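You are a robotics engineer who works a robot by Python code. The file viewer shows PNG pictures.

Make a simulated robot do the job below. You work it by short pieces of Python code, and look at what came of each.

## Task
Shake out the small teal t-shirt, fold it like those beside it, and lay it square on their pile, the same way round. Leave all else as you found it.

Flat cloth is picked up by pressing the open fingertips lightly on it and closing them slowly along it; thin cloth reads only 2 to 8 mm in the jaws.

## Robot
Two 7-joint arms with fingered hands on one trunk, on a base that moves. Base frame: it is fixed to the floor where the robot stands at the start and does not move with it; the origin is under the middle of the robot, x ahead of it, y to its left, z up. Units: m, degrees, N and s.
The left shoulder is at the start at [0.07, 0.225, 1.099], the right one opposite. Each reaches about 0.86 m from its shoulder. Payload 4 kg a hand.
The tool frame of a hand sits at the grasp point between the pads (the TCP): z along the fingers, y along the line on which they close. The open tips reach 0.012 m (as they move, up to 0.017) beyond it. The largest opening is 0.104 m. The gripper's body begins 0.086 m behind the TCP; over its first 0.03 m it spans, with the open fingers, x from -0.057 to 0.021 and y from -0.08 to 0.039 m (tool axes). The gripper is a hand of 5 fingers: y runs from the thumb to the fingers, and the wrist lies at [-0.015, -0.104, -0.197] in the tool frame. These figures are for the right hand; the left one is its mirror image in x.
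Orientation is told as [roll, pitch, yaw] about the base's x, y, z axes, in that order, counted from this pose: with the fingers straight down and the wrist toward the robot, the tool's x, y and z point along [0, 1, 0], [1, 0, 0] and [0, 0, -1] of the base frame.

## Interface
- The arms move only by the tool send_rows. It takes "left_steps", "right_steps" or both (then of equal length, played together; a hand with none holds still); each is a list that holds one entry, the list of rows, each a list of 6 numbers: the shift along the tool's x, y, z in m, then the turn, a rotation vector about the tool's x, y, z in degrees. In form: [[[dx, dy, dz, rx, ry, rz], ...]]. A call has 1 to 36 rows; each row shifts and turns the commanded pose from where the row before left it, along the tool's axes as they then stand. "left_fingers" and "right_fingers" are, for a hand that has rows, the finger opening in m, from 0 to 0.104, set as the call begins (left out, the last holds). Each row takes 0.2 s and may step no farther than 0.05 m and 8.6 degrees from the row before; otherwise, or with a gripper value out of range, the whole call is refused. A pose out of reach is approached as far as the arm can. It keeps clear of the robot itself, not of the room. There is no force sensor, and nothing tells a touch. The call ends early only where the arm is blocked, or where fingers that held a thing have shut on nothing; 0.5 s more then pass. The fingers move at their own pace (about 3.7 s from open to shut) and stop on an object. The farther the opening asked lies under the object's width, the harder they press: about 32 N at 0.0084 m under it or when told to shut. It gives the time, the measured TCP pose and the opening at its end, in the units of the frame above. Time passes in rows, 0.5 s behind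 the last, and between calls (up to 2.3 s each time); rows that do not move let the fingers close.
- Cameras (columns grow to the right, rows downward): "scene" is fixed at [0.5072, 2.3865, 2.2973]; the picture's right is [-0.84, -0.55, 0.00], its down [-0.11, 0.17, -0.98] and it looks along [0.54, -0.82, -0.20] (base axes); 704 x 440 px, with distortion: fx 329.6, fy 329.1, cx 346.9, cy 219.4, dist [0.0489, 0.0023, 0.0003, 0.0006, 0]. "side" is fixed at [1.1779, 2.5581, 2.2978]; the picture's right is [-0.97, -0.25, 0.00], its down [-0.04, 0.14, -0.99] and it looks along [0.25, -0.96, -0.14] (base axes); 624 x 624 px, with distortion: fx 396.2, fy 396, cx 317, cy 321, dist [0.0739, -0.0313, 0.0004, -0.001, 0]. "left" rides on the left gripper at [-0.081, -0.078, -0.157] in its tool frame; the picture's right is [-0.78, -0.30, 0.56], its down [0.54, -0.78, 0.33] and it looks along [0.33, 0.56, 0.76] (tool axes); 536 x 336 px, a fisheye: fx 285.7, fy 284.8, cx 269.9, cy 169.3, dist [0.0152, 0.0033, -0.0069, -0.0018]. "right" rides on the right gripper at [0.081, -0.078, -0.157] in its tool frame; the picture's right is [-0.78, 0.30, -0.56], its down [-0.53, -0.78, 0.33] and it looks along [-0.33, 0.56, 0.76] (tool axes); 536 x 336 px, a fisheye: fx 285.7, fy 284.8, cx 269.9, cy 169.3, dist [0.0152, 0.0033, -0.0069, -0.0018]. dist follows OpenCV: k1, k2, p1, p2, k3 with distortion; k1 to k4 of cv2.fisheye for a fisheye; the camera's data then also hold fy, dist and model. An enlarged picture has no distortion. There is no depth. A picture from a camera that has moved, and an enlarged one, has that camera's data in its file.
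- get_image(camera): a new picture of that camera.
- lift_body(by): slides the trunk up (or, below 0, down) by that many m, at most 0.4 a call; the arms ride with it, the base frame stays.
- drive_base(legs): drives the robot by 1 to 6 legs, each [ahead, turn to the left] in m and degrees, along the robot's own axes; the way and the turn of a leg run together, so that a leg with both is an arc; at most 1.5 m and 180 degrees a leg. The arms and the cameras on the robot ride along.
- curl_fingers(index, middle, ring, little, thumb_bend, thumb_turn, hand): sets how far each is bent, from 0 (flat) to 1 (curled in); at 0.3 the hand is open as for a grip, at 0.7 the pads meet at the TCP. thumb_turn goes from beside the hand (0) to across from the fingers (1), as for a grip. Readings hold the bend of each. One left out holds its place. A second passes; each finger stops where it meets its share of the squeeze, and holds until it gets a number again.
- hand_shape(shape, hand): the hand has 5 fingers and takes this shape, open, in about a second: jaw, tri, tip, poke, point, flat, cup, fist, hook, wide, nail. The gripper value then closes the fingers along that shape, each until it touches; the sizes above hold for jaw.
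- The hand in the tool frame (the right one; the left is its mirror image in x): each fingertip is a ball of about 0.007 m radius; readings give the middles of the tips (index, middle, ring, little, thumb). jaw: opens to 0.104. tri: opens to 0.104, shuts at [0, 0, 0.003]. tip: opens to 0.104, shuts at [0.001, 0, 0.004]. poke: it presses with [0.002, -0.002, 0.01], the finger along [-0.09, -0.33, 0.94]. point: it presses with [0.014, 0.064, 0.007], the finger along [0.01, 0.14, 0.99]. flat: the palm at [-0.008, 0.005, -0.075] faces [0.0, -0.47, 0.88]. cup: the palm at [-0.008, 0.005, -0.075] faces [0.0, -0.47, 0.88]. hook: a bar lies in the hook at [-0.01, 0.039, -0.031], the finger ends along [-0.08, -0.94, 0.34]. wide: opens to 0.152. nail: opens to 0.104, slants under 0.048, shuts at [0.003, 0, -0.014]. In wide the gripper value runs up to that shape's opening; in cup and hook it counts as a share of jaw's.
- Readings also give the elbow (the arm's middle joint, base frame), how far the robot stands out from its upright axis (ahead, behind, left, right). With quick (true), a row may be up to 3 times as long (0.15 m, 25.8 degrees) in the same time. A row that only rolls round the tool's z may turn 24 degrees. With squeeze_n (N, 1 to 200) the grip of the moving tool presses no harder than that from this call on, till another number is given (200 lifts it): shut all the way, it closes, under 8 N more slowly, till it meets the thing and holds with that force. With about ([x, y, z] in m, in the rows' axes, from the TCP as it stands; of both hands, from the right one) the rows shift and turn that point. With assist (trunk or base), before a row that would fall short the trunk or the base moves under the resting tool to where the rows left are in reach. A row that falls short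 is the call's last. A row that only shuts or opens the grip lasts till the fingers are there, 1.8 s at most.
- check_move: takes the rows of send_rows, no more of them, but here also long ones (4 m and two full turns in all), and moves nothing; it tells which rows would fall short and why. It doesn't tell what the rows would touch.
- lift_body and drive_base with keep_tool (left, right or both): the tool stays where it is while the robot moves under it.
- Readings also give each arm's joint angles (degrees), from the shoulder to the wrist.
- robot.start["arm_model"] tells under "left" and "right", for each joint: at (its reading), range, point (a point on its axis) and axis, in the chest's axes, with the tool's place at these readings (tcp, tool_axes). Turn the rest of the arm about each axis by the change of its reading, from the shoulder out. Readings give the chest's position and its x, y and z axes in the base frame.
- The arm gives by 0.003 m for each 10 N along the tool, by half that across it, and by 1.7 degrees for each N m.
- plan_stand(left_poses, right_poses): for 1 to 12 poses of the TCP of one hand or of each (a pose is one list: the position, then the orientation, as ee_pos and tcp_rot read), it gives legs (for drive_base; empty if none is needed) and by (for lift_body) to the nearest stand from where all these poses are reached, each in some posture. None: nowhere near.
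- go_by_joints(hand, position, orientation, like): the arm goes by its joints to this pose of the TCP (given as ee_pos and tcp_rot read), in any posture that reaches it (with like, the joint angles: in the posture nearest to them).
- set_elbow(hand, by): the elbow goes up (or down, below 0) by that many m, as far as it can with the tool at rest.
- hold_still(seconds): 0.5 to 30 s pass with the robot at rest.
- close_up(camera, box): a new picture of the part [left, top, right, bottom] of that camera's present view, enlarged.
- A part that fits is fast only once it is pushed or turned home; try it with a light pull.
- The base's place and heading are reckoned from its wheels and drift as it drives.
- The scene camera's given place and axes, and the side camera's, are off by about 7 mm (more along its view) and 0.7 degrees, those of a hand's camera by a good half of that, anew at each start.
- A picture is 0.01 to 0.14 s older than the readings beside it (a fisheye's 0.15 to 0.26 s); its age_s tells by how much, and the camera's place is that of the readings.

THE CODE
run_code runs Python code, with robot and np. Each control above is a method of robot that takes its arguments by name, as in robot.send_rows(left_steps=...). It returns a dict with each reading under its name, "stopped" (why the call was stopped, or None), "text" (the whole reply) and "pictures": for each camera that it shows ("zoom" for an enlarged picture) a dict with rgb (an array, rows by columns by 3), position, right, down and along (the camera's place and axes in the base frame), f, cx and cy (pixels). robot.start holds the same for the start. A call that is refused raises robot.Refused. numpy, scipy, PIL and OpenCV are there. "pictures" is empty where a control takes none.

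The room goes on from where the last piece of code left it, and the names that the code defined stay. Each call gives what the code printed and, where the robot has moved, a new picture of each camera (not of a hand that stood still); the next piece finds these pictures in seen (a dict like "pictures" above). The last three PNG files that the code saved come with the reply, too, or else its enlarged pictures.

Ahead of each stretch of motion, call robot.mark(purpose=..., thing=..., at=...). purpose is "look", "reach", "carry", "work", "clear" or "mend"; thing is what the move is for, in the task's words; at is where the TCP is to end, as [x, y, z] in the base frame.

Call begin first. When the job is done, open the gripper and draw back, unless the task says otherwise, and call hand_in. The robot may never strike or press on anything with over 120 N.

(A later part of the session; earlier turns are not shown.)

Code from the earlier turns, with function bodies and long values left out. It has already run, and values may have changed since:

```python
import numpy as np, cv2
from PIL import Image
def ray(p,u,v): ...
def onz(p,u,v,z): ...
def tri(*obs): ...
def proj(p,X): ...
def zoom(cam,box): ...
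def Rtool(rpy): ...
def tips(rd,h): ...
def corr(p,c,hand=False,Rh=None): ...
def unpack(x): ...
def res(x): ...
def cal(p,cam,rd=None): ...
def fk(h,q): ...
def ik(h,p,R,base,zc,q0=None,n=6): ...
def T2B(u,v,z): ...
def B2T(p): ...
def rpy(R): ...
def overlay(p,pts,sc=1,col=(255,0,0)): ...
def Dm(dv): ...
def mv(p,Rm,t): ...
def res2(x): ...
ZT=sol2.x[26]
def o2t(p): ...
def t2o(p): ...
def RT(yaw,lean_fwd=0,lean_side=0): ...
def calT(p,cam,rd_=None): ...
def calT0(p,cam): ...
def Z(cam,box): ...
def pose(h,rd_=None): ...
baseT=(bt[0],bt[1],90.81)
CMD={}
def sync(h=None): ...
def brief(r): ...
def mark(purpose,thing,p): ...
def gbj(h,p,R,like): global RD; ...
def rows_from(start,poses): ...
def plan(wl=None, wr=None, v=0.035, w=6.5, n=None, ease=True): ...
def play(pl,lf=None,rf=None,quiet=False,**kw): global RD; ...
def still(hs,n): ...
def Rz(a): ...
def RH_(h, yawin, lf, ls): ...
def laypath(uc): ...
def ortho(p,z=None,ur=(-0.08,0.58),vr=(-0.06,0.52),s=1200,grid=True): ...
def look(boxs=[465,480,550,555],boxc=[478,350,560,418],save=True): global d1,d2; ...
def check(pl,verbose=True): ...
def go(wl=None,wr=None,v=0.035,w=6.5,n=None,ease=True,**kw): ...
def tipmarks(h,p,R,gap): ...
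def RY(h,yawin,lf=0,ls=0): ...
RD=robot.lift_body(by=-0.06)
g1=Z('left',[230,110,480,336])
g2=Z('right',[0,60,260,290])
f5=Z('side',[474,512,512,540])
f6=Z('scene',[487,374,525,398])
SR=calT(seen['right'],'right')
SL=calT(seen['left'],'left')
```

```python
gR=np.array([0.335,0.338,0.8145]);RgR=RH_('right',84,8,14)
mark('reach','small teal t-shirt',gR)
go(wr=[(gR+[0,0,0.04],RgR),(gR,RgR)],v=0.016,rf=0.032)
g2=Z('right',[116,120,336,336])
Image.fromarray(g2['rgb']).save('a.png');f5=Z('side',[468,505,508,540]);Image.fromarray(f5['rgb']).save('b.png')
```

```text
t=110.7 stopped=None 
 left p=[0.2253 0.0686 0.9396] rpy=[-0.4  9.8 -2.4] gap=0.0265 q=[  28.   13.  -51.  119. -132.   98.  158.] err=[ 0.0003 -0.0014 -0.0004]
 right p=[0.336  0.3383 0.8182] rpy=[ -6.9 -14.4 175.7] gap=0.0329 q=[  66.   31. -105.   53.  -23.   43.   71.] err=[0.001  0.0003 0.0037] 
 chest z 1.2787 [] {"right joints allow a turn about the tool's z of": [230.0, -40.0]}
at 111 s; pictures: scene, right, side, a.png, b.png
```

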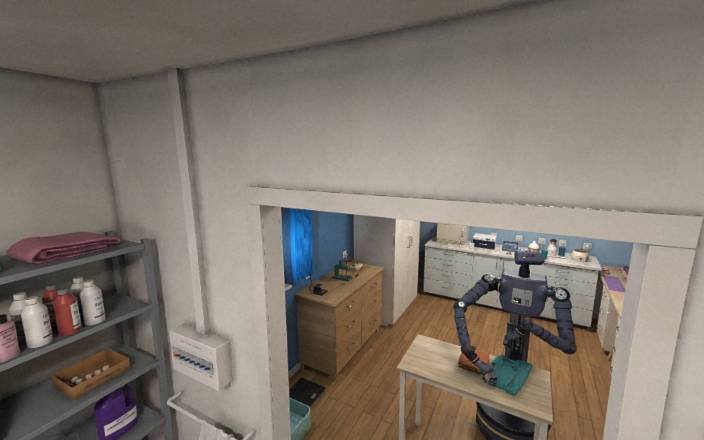

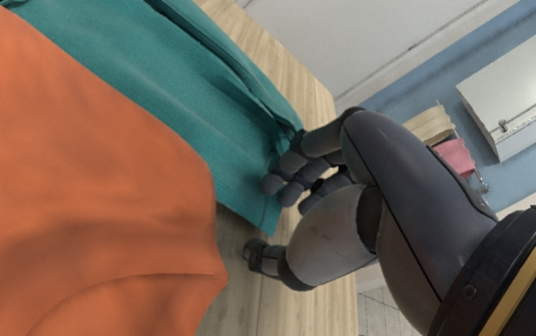

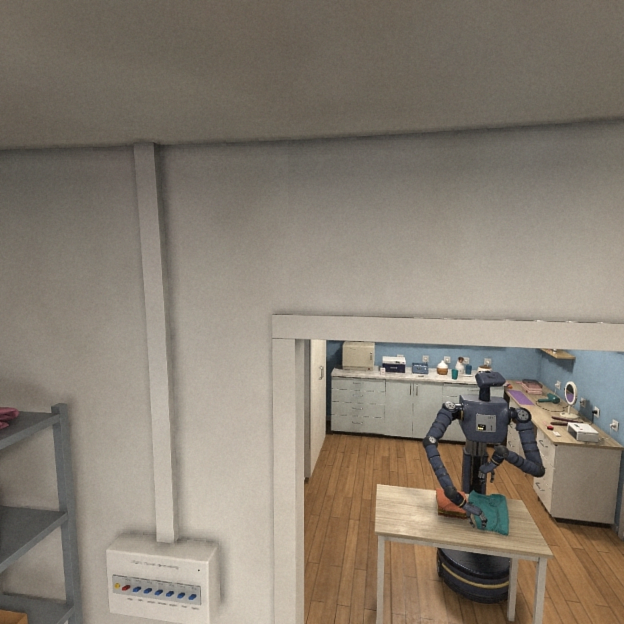

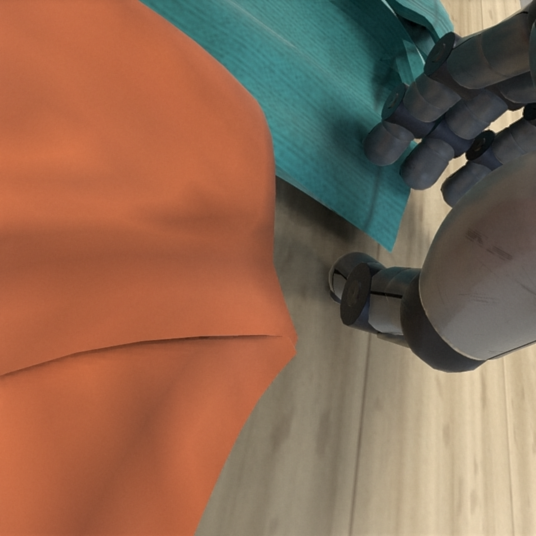

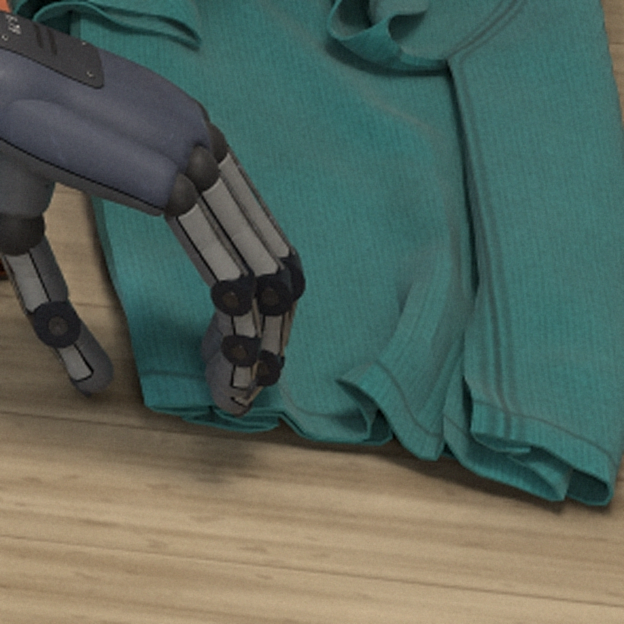

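```python
play(still(['right'],2),rf=0.0)
print(RD['right_fingertips'])
g2=Z('right',[116,120,336,336])
Image.fromarray(g2['rgb']).save('a.png');f5=Z('side',[468,505,508,540]);f6=Z('scene',[484,372,524,398]);Image.fromarray(np.hstack([f5['rgb'][90:532],f6['rgb']])).save('b.png')
pM=np.array([0.197,0.345,0.8145]);RM=RH_('left',12,-3,0)
print(ik('left',pM+[0,0,0.12],RM,baseT,1.278,q0=[50,10,-50,70,30,-60,30],n=1))
```

```text
t=113.5 stopped=None 
 left p=[0.2253 0.0692 0.9394] rpy=[-0.5  9.8 -2.4] gap=0.0265 q=[  28.   13.  -51.  119. -132.   98.  158.] err=[ 0.0003 -0.0008 -0.0006]
 right p=[0.3355 0.3378 0.8151] rpy=[ -6.9 -14.4 175.8] gap=0.0000 q=[  66.   31. -104.   53.  -23.   43.   70.] err=[ 0.0005 -0.0002  0.0006] 
 chest z 1.2786 [] {"right joints allow a turn about the tool's z of": [230.0, -40.0]}
[[0.0071, 0.0019, 0.0031], [-0.0093, 0.0028, 0.0031], [-0.0278, -0.0007, 0.0012], [-0.0428, 0.0019, -0.0121], [-0.0015, -0.0061, 0.0033]]
(array([ 61.7766,  16.1502, -74.1578,  82.0247,  36.1494, -70.3796,  52.7004]), np.float64(0.00025212399279985414), 39.15020833973294, array([-0.1007,  0.0885,  1.1305]))
at 114 s; pictures: scene, right, side, a.png, b.png
```

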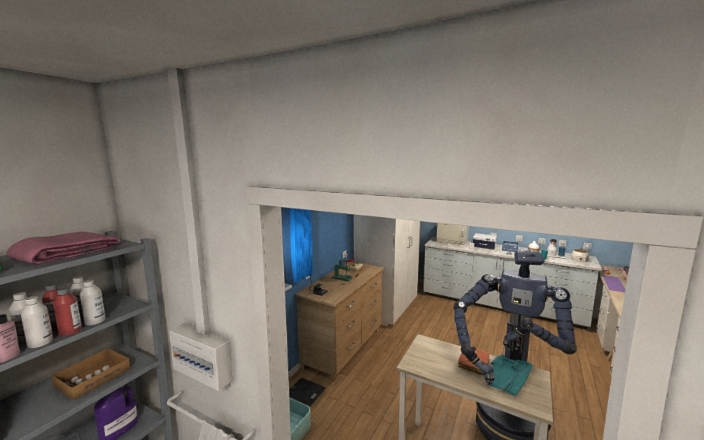

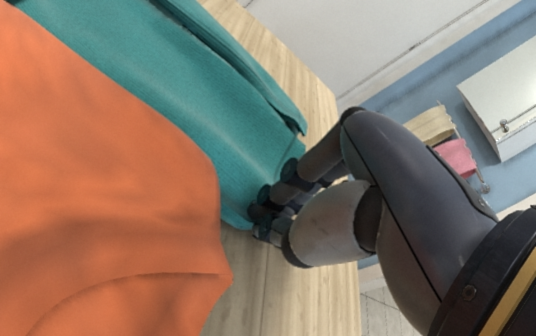

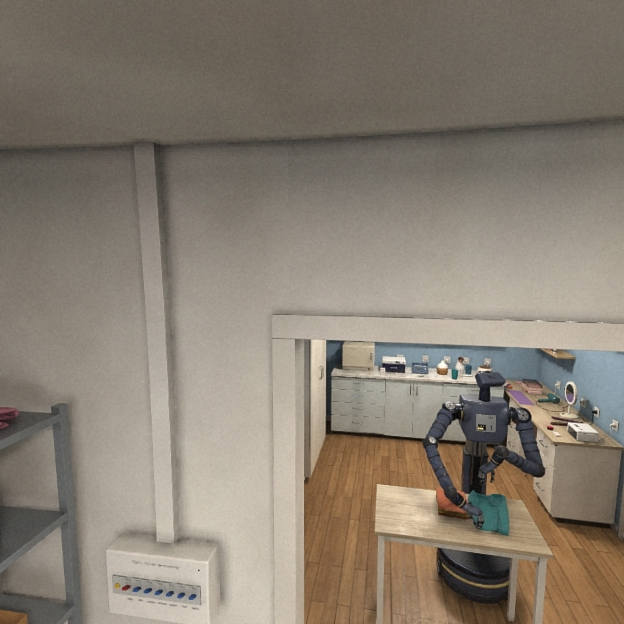

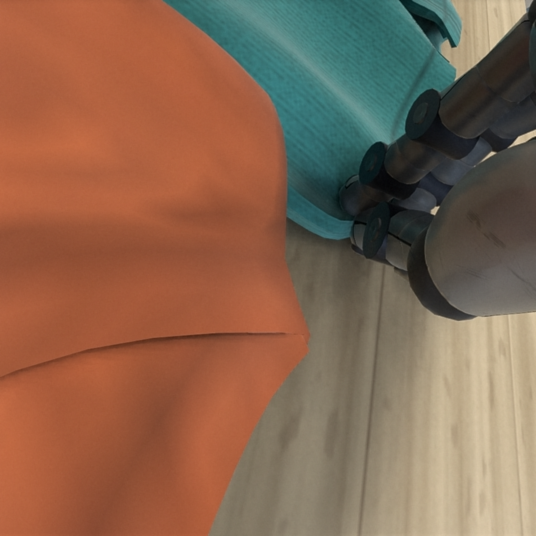

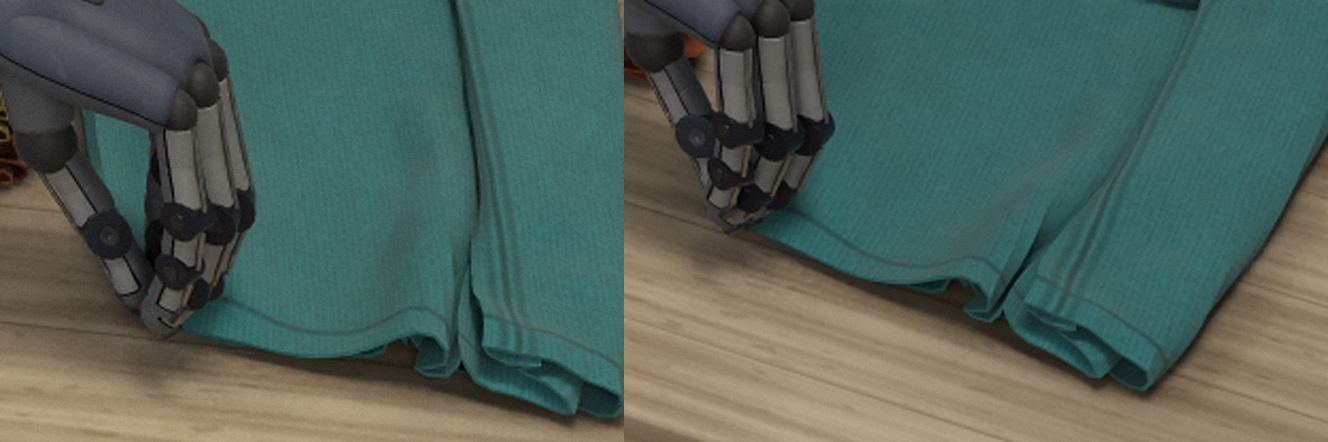

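```python
mark('mend','small teal t-shirt',[0.15,0.35,0.8145])
gbj('left',[0.19,0.335,0.93],RM,[55,16,-65,82,36,-68,45])
g1=Z('left',[200,120,480,336]);SL=calT(seen['left'],'left') if False else None
Image.fromarray(np.hstack([ortho(g1,z=0.815,ur=(0.1,0.4),vr=(0.15,0.45),s=1787)[:536],overlay(g1,tipmarks('left',pM,RM,0.026))])).save('a.png')
```

```text
t=118.5 stopped=None 
 left p=[0.19   0.3347 0.9296] rpy=[-0.7  3.2 77.9] gap=0.0264 q=[ 55.  16. -66.  85.  31. -74.  49.] err=[ 0.     -0.0003 -0.0004]
 right p=[0.3356 0.3378 0.8154] rpy=[ -6.9 -14.4 175.8] gap=0.0000 q=[  66.   31. -104.   53.  -23.   43.   70.] err=[ 0.0006 -0.0002  0.0009] 
 chest z 1.2781 [] {}
at 118 s; pictures: scene, left, side, a.png
```

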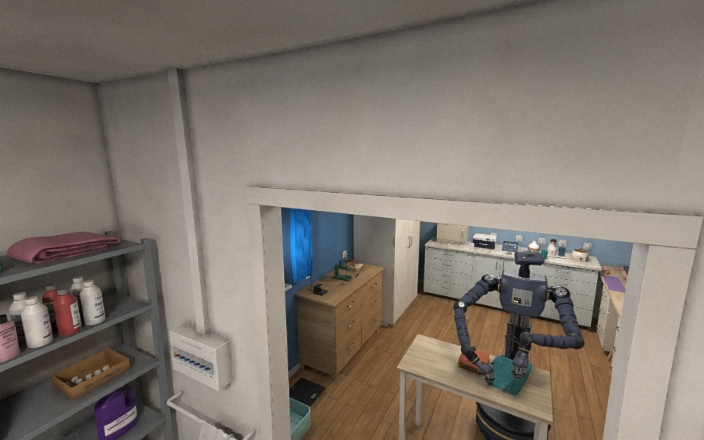

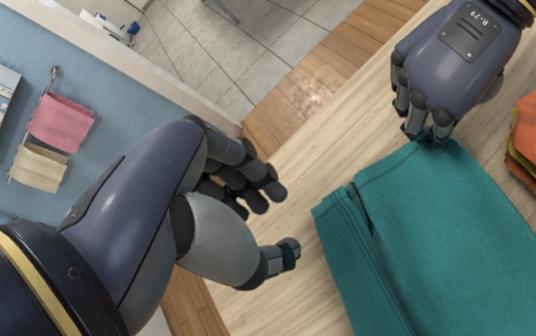

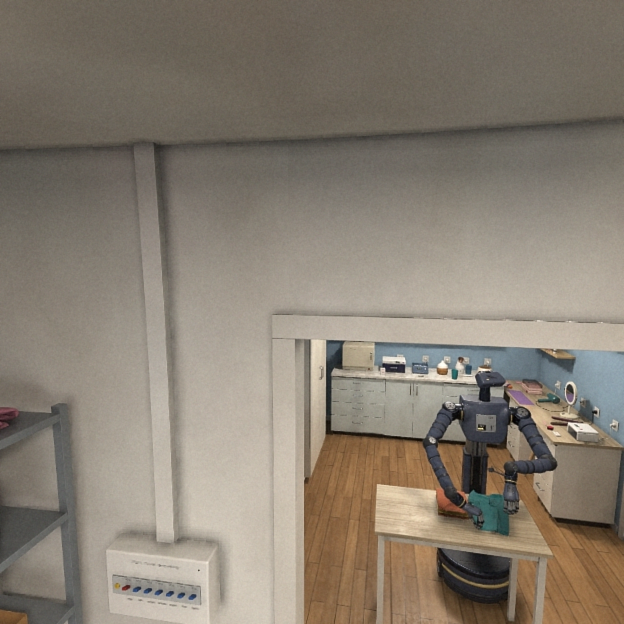

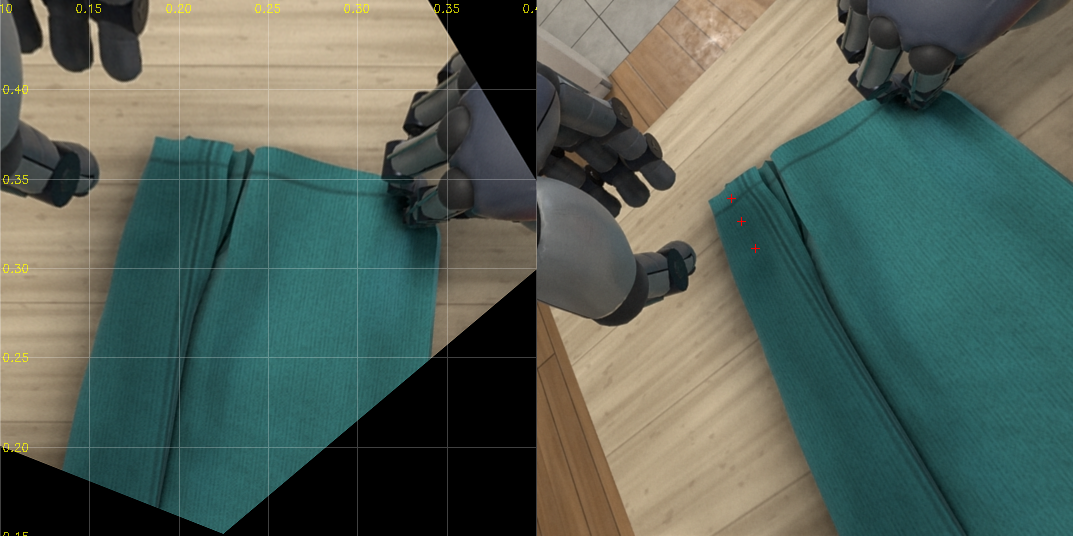

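```python
pM=np.array([0.206,0.337,0.8145])
go(wl=[(pM+[0,0,0.03],RM),(pM,RM)],v=0.02)
go([(pM+[-0.025,0.003,0],RM),(pM+[-0.046,0.006,0],RH_('left',7,-3,0))],[(gR+[-0.002,0,0.002],RgR),(gR+[-0.013,0.001,0.004],RgR)],v=0.01)
g1=Z('left',[200,60,536,336]);Image.fromarray(g1['rgb']).save('c.png')
look()
```

```text
t=120.5 stopped=None 
 left p=[0.2069 0.338  0.8179] rpy=[-0.7  2.8 77.8] gap=0.0265 q=[ 48.  10. -71.  69.  24. -59.  50.] err=[0.0009 0.001  0.0034]
 right p=[0.3357 0.3374 0.8156] rpy=[ -6.9 -14.4 175.8] gap=0.0000 q=[  66.   31. -104.   53.  -23.   43.   70.] err=[ 0.0007 -0.0006  0.0011] 
 chest z 1.2784 [] {"left joints allow a turn about the tool's z of": [80.0, -60.0]}
t=122.3 stopped=None 
 left p=[0.1624 0.3436 0.8184] rpy=[-0.5  2.4 82.7] gap=0.0252 q=[ 47.  15. -69.  73.  22. -60.  52.] err=[0.0024 0.0006 0.0039]
 right p=[0.3222 0.3386 0.8192] rpy=[ -6.9 -14.4 175.8] gap=0.0000 q=[  66.   30. -105.   54.  -23.   41.   72.] err=[ 0.0002 -0.0004  0.0007] 
 chest z 1.2784 [] {"left joints allow a turn about the tool's z of": [90.0, -80.0], "right joints allow a turn about the tool's z of": [230.0, -40.0]}
at 122 s; pictures: scene, right, left, side, c.png, a.png, b.png
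```

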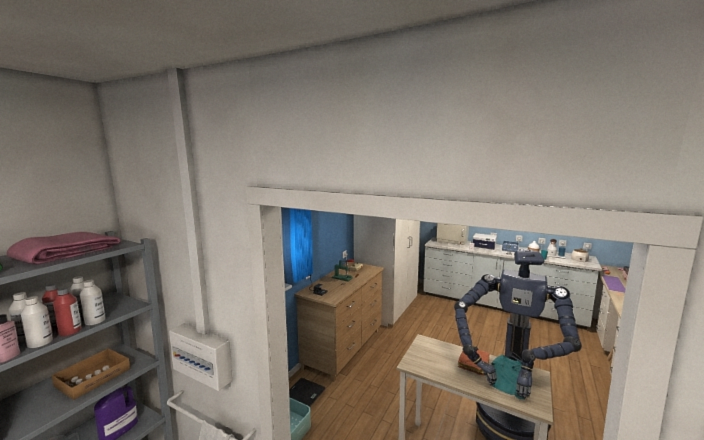

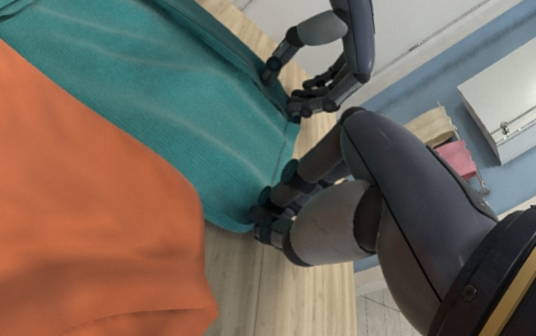

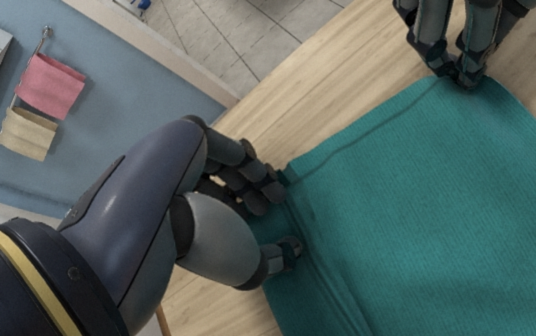

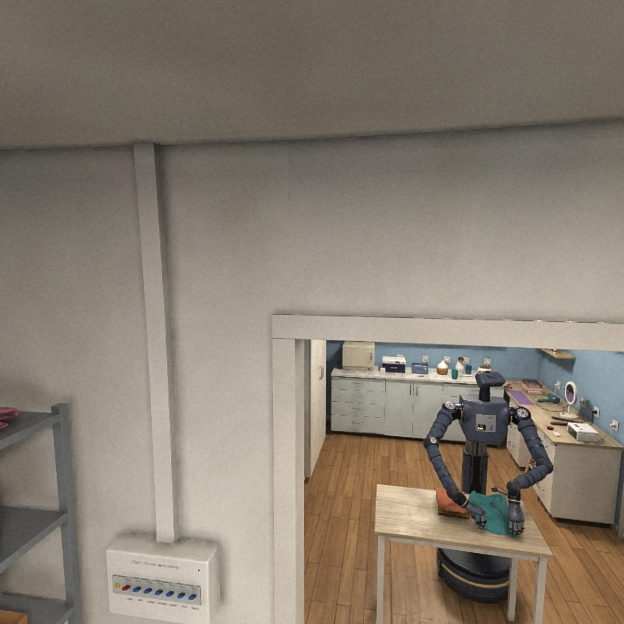

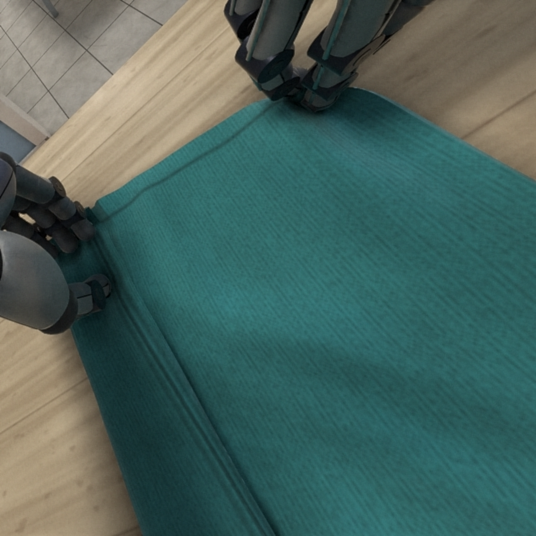

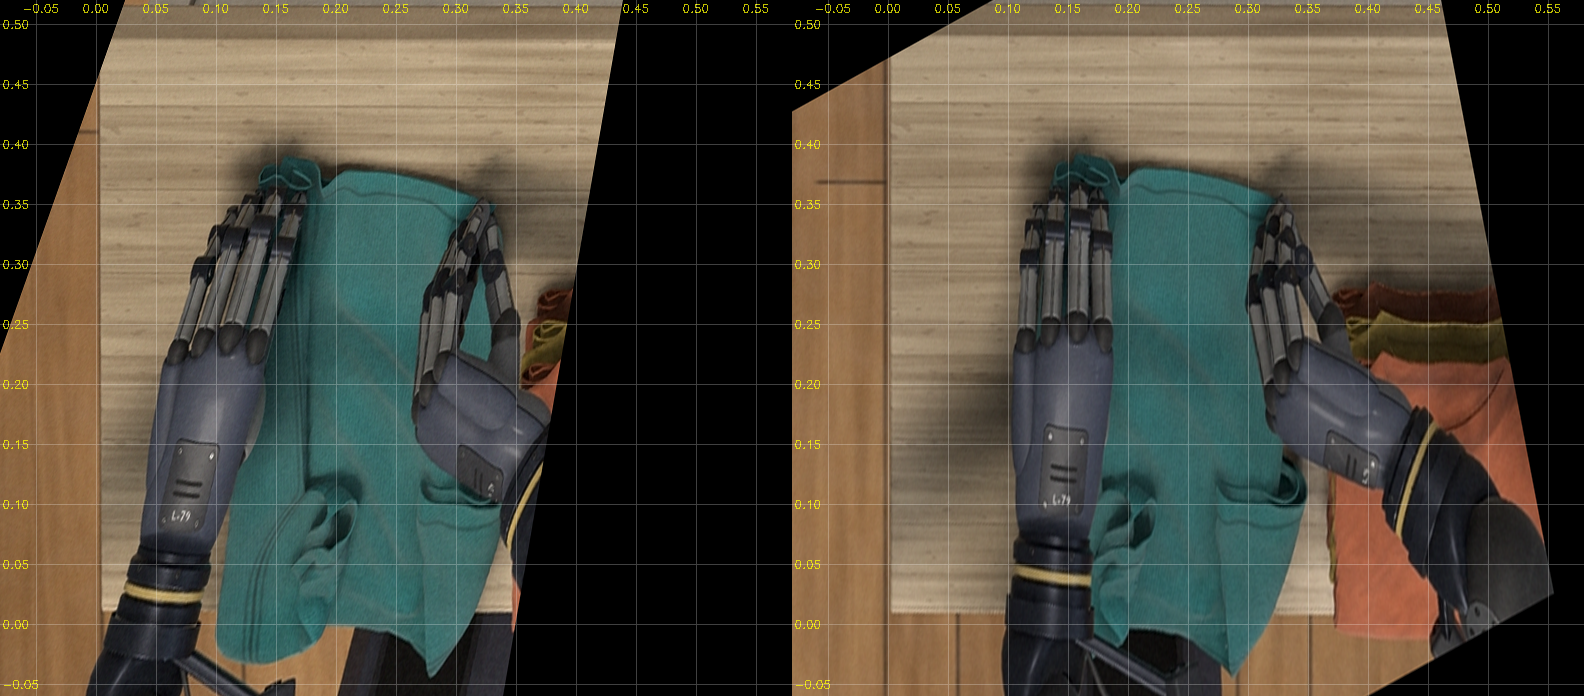

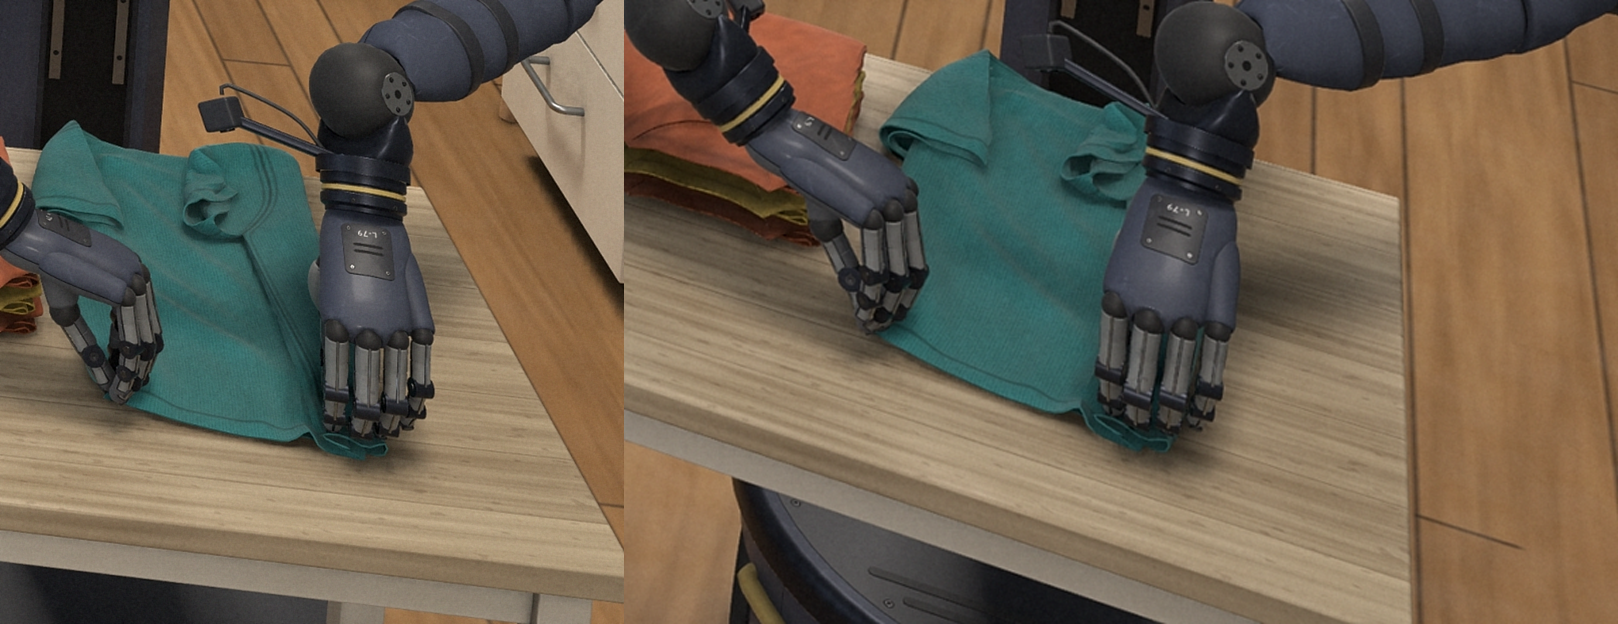

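```python
mark('reach','small teal t-shirt',[0.19,0.06,0.83])
go(wl=[([0.16,0.338,0.85],RH_('left',8,-3,0)),([0.165,0.22,0.895],RH_('left',35,-3,0)),([0.175,0.085,0.895],RH_('left',62,-3,0))],v=0.035,lf=0.04)
g1=Z('left',[200,60,480,336]);Image.fromarray(g1['rgb']).save('c.png')
look()
```

```text
t=124.9 stopped=None 
 left p=[0.175  0.0848 0.8954] rpy=[-2.4  1.3 28. ] gap=0.0413 q=[ 45.  41. -80. 126.  41. -58.  21.] err=[-0.     -0.0002  0.0004]
 right p=[0.3223 0.3393 0.8188] rpy=[ -6.8 -14.4 175.8] gap=0.0000 q=[  66.   30. -105.   54.  -23.   41.   72.] err=[0.0003 0.0003 0.0003] 
 chest z 1.2783 [] {"left joints allow a turn about the tool's z of": [210.0, -80.0]}
at 125 s; pictures: scene, left, side, c.png, a.png, b.png
```

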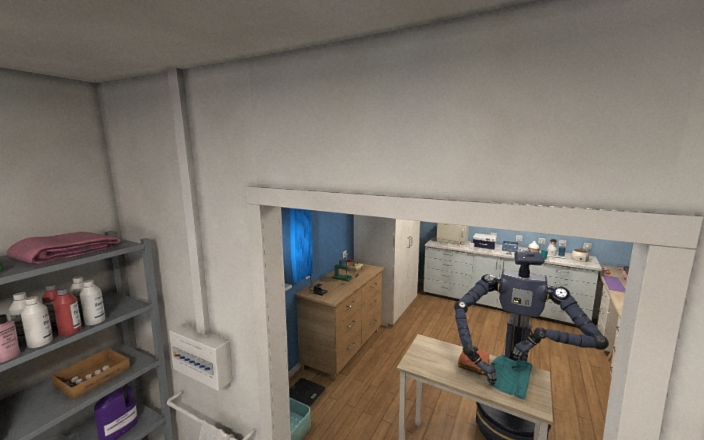

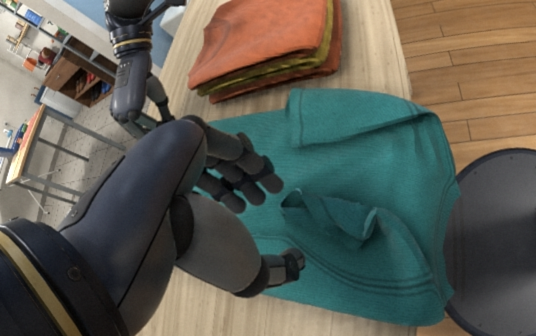

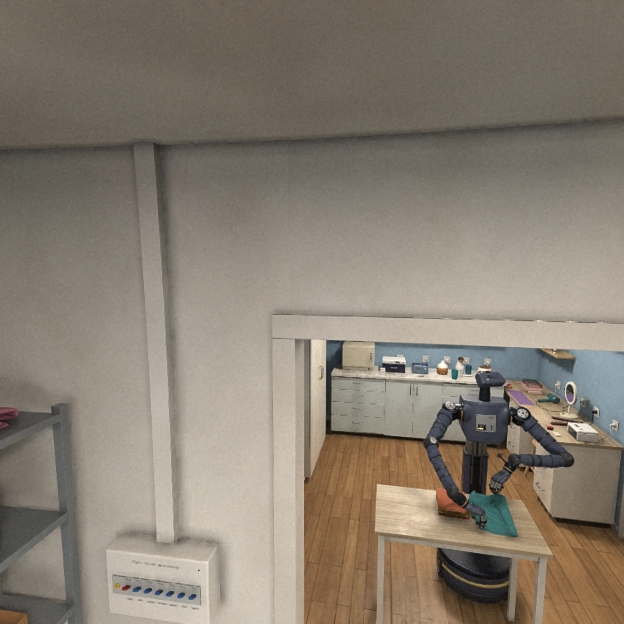

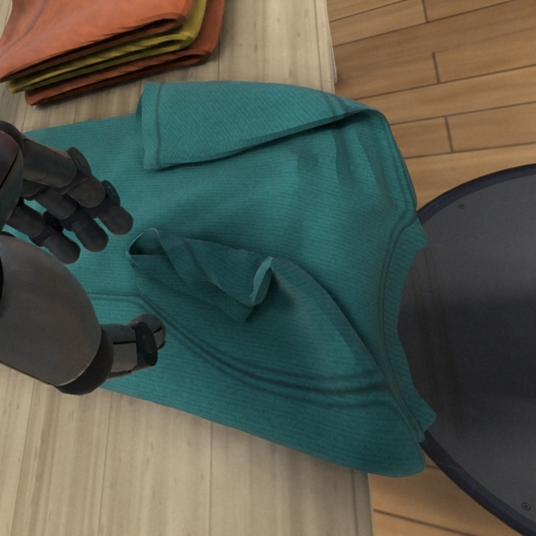

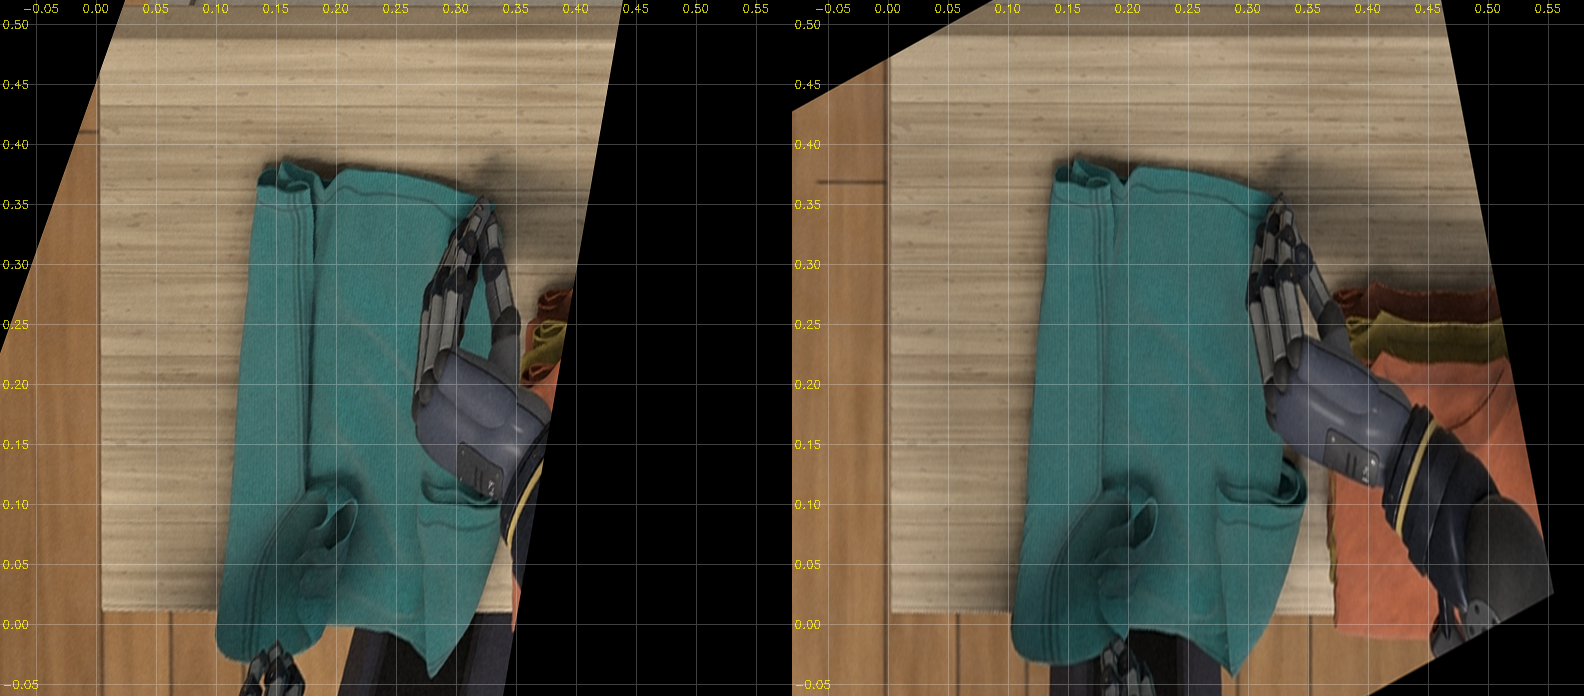

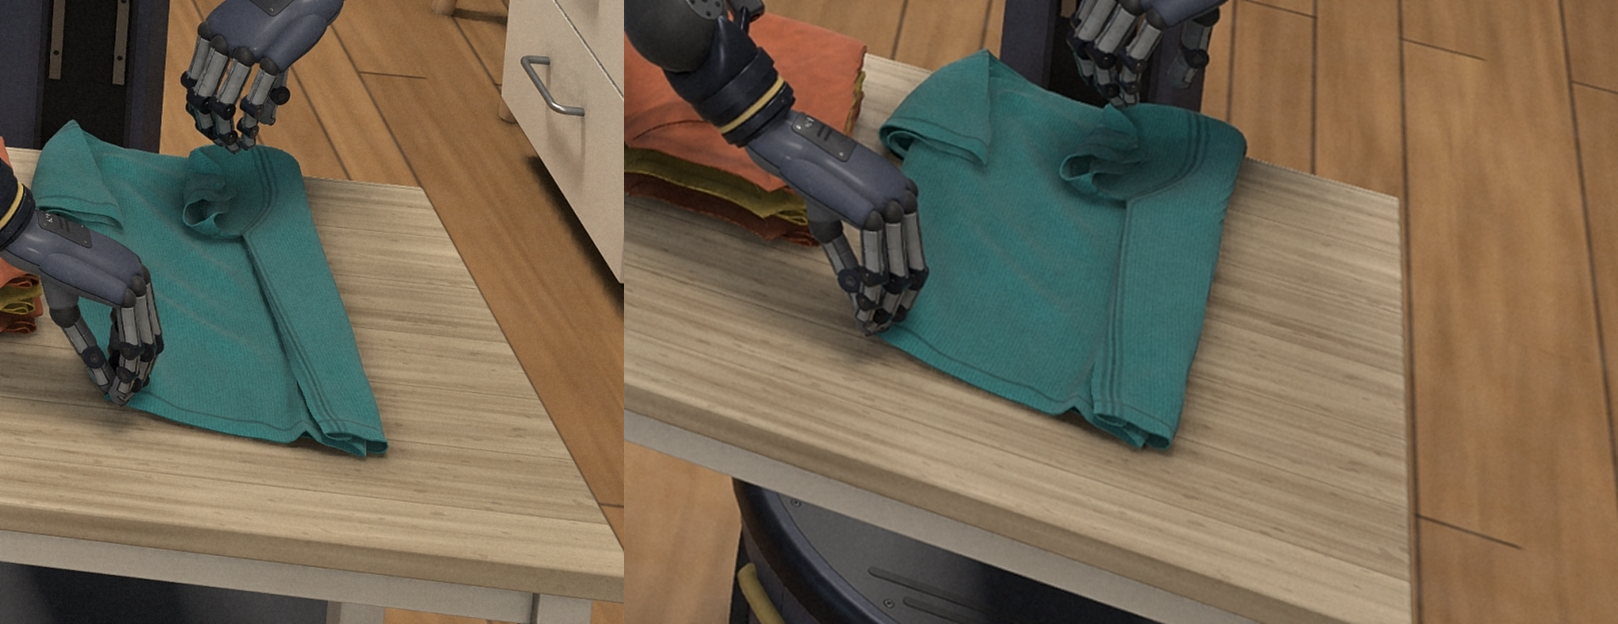

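```python
f7=Z('side',[466,486,512,522]);f8=Z('scene',[486,352,532,384]);g3=Z('left',[265,165,405,265])
Image.fromarray(np.hstack([f7['rgb'][90:532],f8['rgb']])).save('b.png');Image.fromarray(g3['rgb']).save('a.png')
```

```text
at 125 s; pictures: b.png, a.png
```

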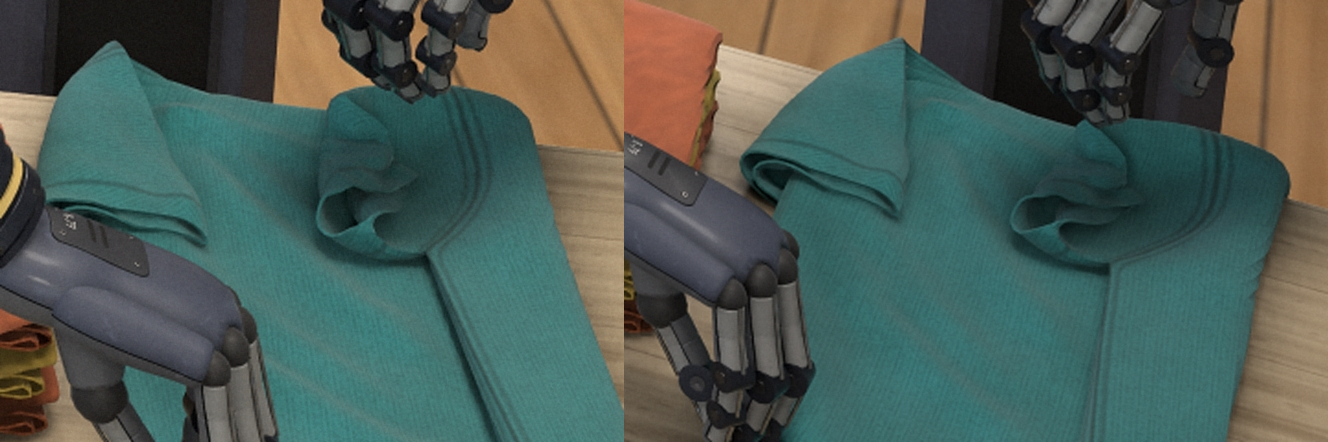

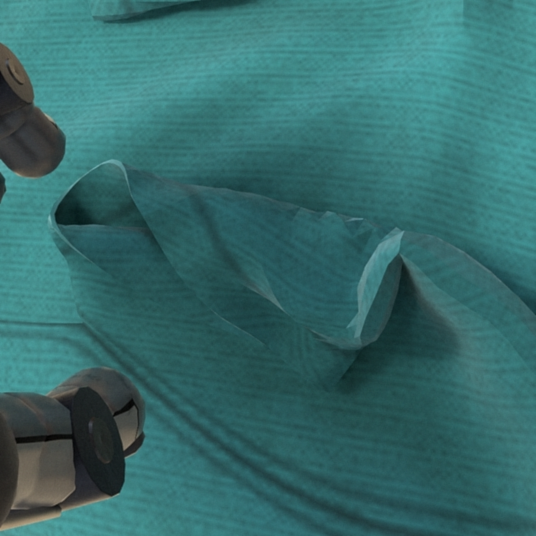

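```python
print('tip',tri((g3,335,388),(f7,417,265),(f8,519,200)))
print('top',tri((g3,400,232),(f7,335,188),(f8,455,122)))
print('mid',tri((g3,352,347),(f7,392,245),(f8,503,165)))
print('loop',tri((g3,112,160),(f7,320,295),(f8,388,215)))
print('pit',tri((g3,82,320),(f7,430,342),(f8,490,263)))
print('R cuff top',tri((g1,146,168),(f7,205,332),(f8,274,215)),'R cuff outer',tri((g1,145,83),(f8,118,160)),'R shoulder',tri((g1,372,110),(f7,113,131),(f8,277,38)))
print('neck',onz(g1,437,416,0.80),onz(g1,429,244,0.80),'L top corner',tri((g1,424,470),(f7,520,192)), 'table edge',onz(g1,372,530,ZT),onz(g1,330,20,ZT))
```

```text
tip (array([0.1637, 0.0506, 0.8055]), [0.0018492793853905566, 0.00037433187599188, 0.0022069181813189538])
top (array([0.1965, 0.03  , 0.8273]), [0.0012159977704406938, 0.0007487294320310196, 0.0017010146433473255])
mid (array([0.173 , 0.044 , 0.8142]), [0.0021910696773063446, 0.0034901013505677955, 0.00411193673318254])
loop (array([0.221 , 0.1098, 0.8179]), [0.0009585882979605772, 0.003142656573407516, 0.0032916227977052787])
pit (array([0.1756, 0.1198, 0.81  ]), [0.0003052866910937034, 0.000695361297542821, 0.00042142549028828606])
R cuff top (array([0.2729, 0.1246, 0.8065]), [0.0001146248168137578, 0.00041376231730897654, 0.0003589624185684266]) R cuff outer (array([0.3469, 0.1272, 0.8145]), [0.00027806636633156967, 0.0002780663663318463]) R shoulder (array([ 0.2845, -0.0257,  0.8139]), [0.0005589658957953199, 0.0008713365441340217, 0.001350975997646483])
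neck [ 0.1255 -0.0355  0.8   ] [ 0.207  -0.0431  0.8   ] L top corner (array([ 0.1002, -0.0272,  0.8013]), [0.0022968647032631582, 0.002296864703263222]) table edge [ 0.0729 -0.0049  0.7975] [ 0.3713 -0.009   0.7975]
at 125 s; pictures: none, as the robot has not moved
```

```python
gL=np.array([0.281,0.075,0.8205]);RgL=RH_('left',78,0,8)
FL_=[([0.265,0.074,0.848],RH_('left',70,0,5)),([0.225,0.07,0.858],RH_('left',50,0,3)),([0.19,0.067,0.85],RH_('left',35,0,0))]
FR_=[([0.315,0.34,0.845],RH_('right',84,8,2)),([0.29,0.343,0.862],RH_('right',84,8,-12)),([0.26,0.346,0.85],RH_('right',84,8,-24))]
check(plan([(gL+[-0.01,0,0.05],RgL),(gL,RgL)]+FL_,[CMD['right']]*2+FR_))
mark('reach','small teal t-shirt',gL)
go(wl=[(gL+[-0.012,0,0.05],RgL),(gL,RgL)],v=0.02,lf=0.036)
g1=Z('left',[200,120,420,336]);Image.fromarray(g1['rgb']).save('a.png')
f7=Z('side',[466,486,512,522]);f8=Z('scene',[486,352,532,384]);Image.fromarray(np.hstack([f7['rgb'][90:532],f8['rgb']])).save('b.png')
```

```text
check 14 every row is in reach
t=127.2 stopped=None 
 left p=[0.2811 0.0752 0.8211] rpy=[-1.6 -7.8 12.3] gap=0.0352 q=[ 42.  26. -88. 106.  41. -39.   5.] err=[0.0001 0.0002 0.0006]
 right p=[0.3223 0.3392 0.8187] rpy=[ -6.8 -14.4 175.8] gap=0.0000 q=[  66.   30. -105.   54.  -23.   41.   72.] err=[0.0003 0.0002 0.0002] 
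 chest z 1.2788 [] {"left joints allow a turn about the tool's z of": [200.0, -100.0]}
at 127 s; pictures: scene, left, side, a.png, b.png
```

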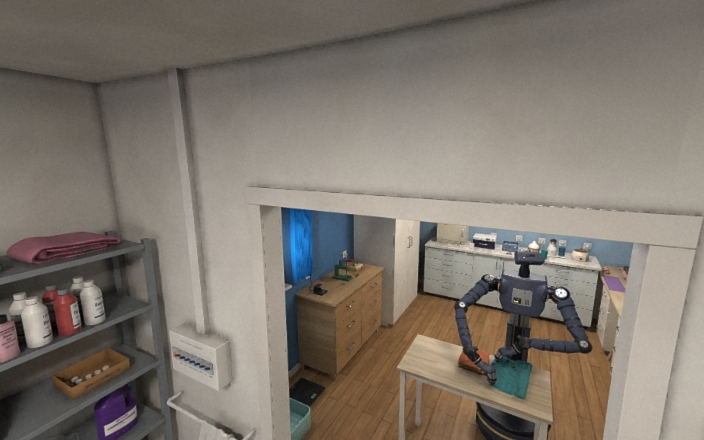

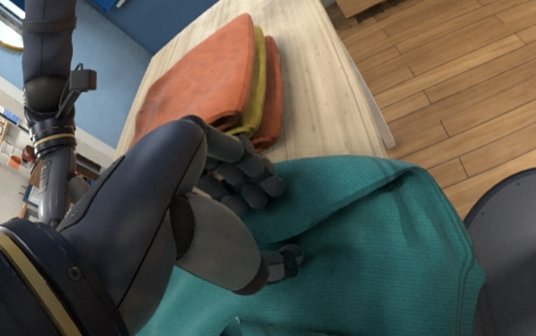

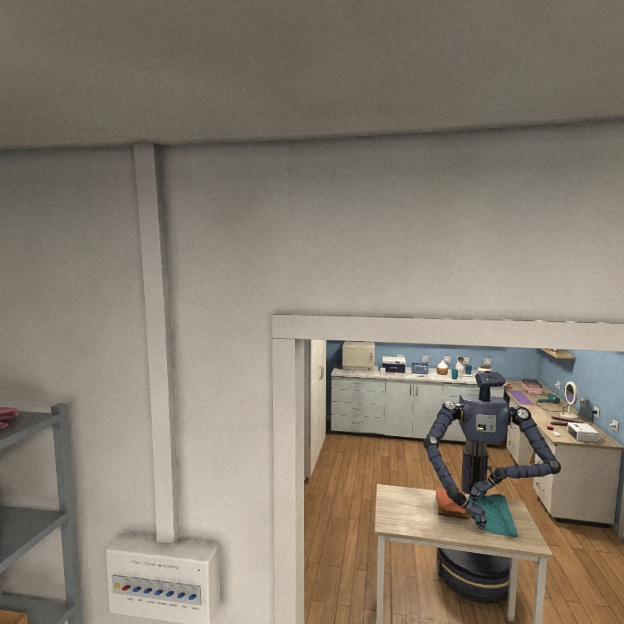

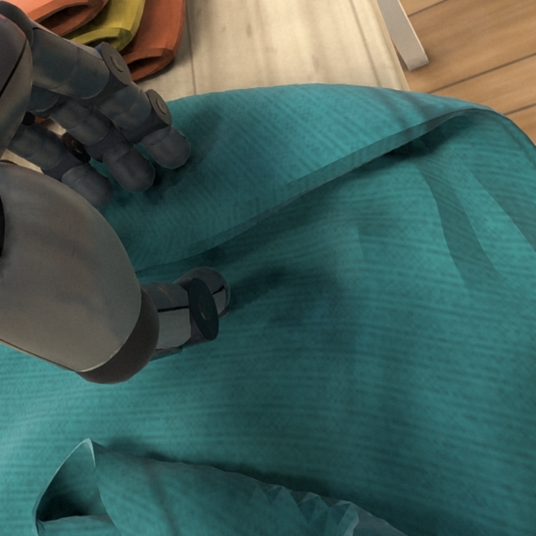

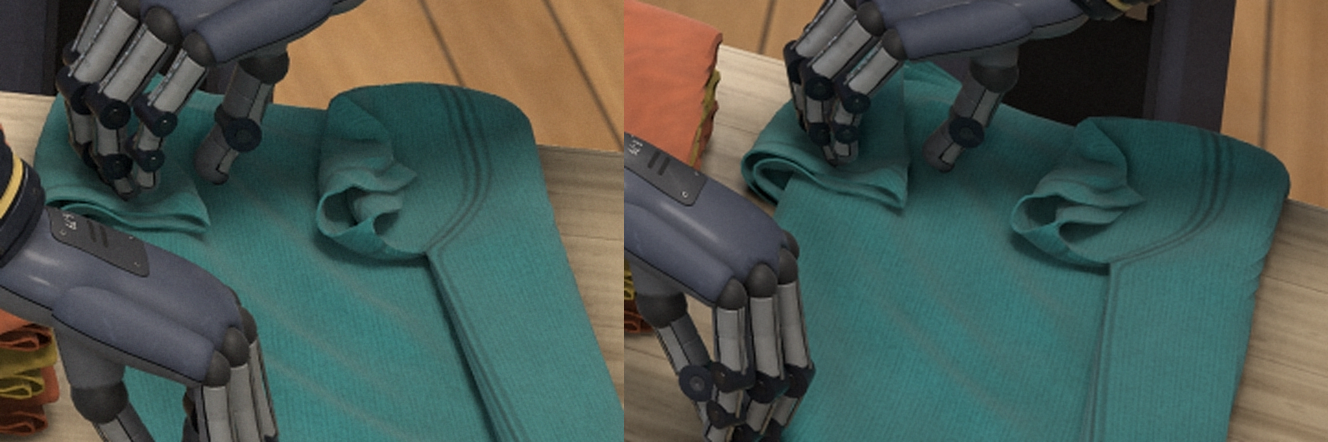

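```python
play(still(['left'],1),lf=0.0,quiet=True)
print(RD['left_fingertips'])
mark('work','small teal t-shirt',[0.16,0.065,0.84])
go(FL_[:2],FR_[:2],v=0.016,w=4.5)
g1=Z('left',[180,60,480,336]);g2=Z('right',[40,40,336,336])
Image.fromarray(np.hstack([g1['rgb'],g2['rgb']])).save('c.png');look()
```

```text
[[-0.0058, 0.0039, 0.0043], [0.0121, -0.0008, 0.004], [0.0278, -0.0007, -0.0001], [0.0427, 0.0016, -0.0119], [-0.0002, -0.0073, 0.0028]]
t=132.0 stopped=None 
 left p=[0.2249 0.0699 0.8581] rpy=[-1.8 -2.3 40.1] gap=0.0000 q=[ 30.  31. -77. 123.  16. -64.  35.] err=[-0.0001 -0.0001  0.0001]
 right p=[0.2909 0.3433 0.8626] rpy=[ -9.6  11.1 172.3] gap=0.0000 q=[  93.   16. -137.   69.  -43.   25.  118.] err=[0.0009 0.0003 0.0006] 
 chest z 1.2759 [] {"left joints allow a turn about the tool's z of": [230.0, -90.0], "right joints allow a turn about the tool's z of": [10.0, -60.0]}
at 133 s; pictures: scene, right, left, side, c.png, a.png, b.png
```

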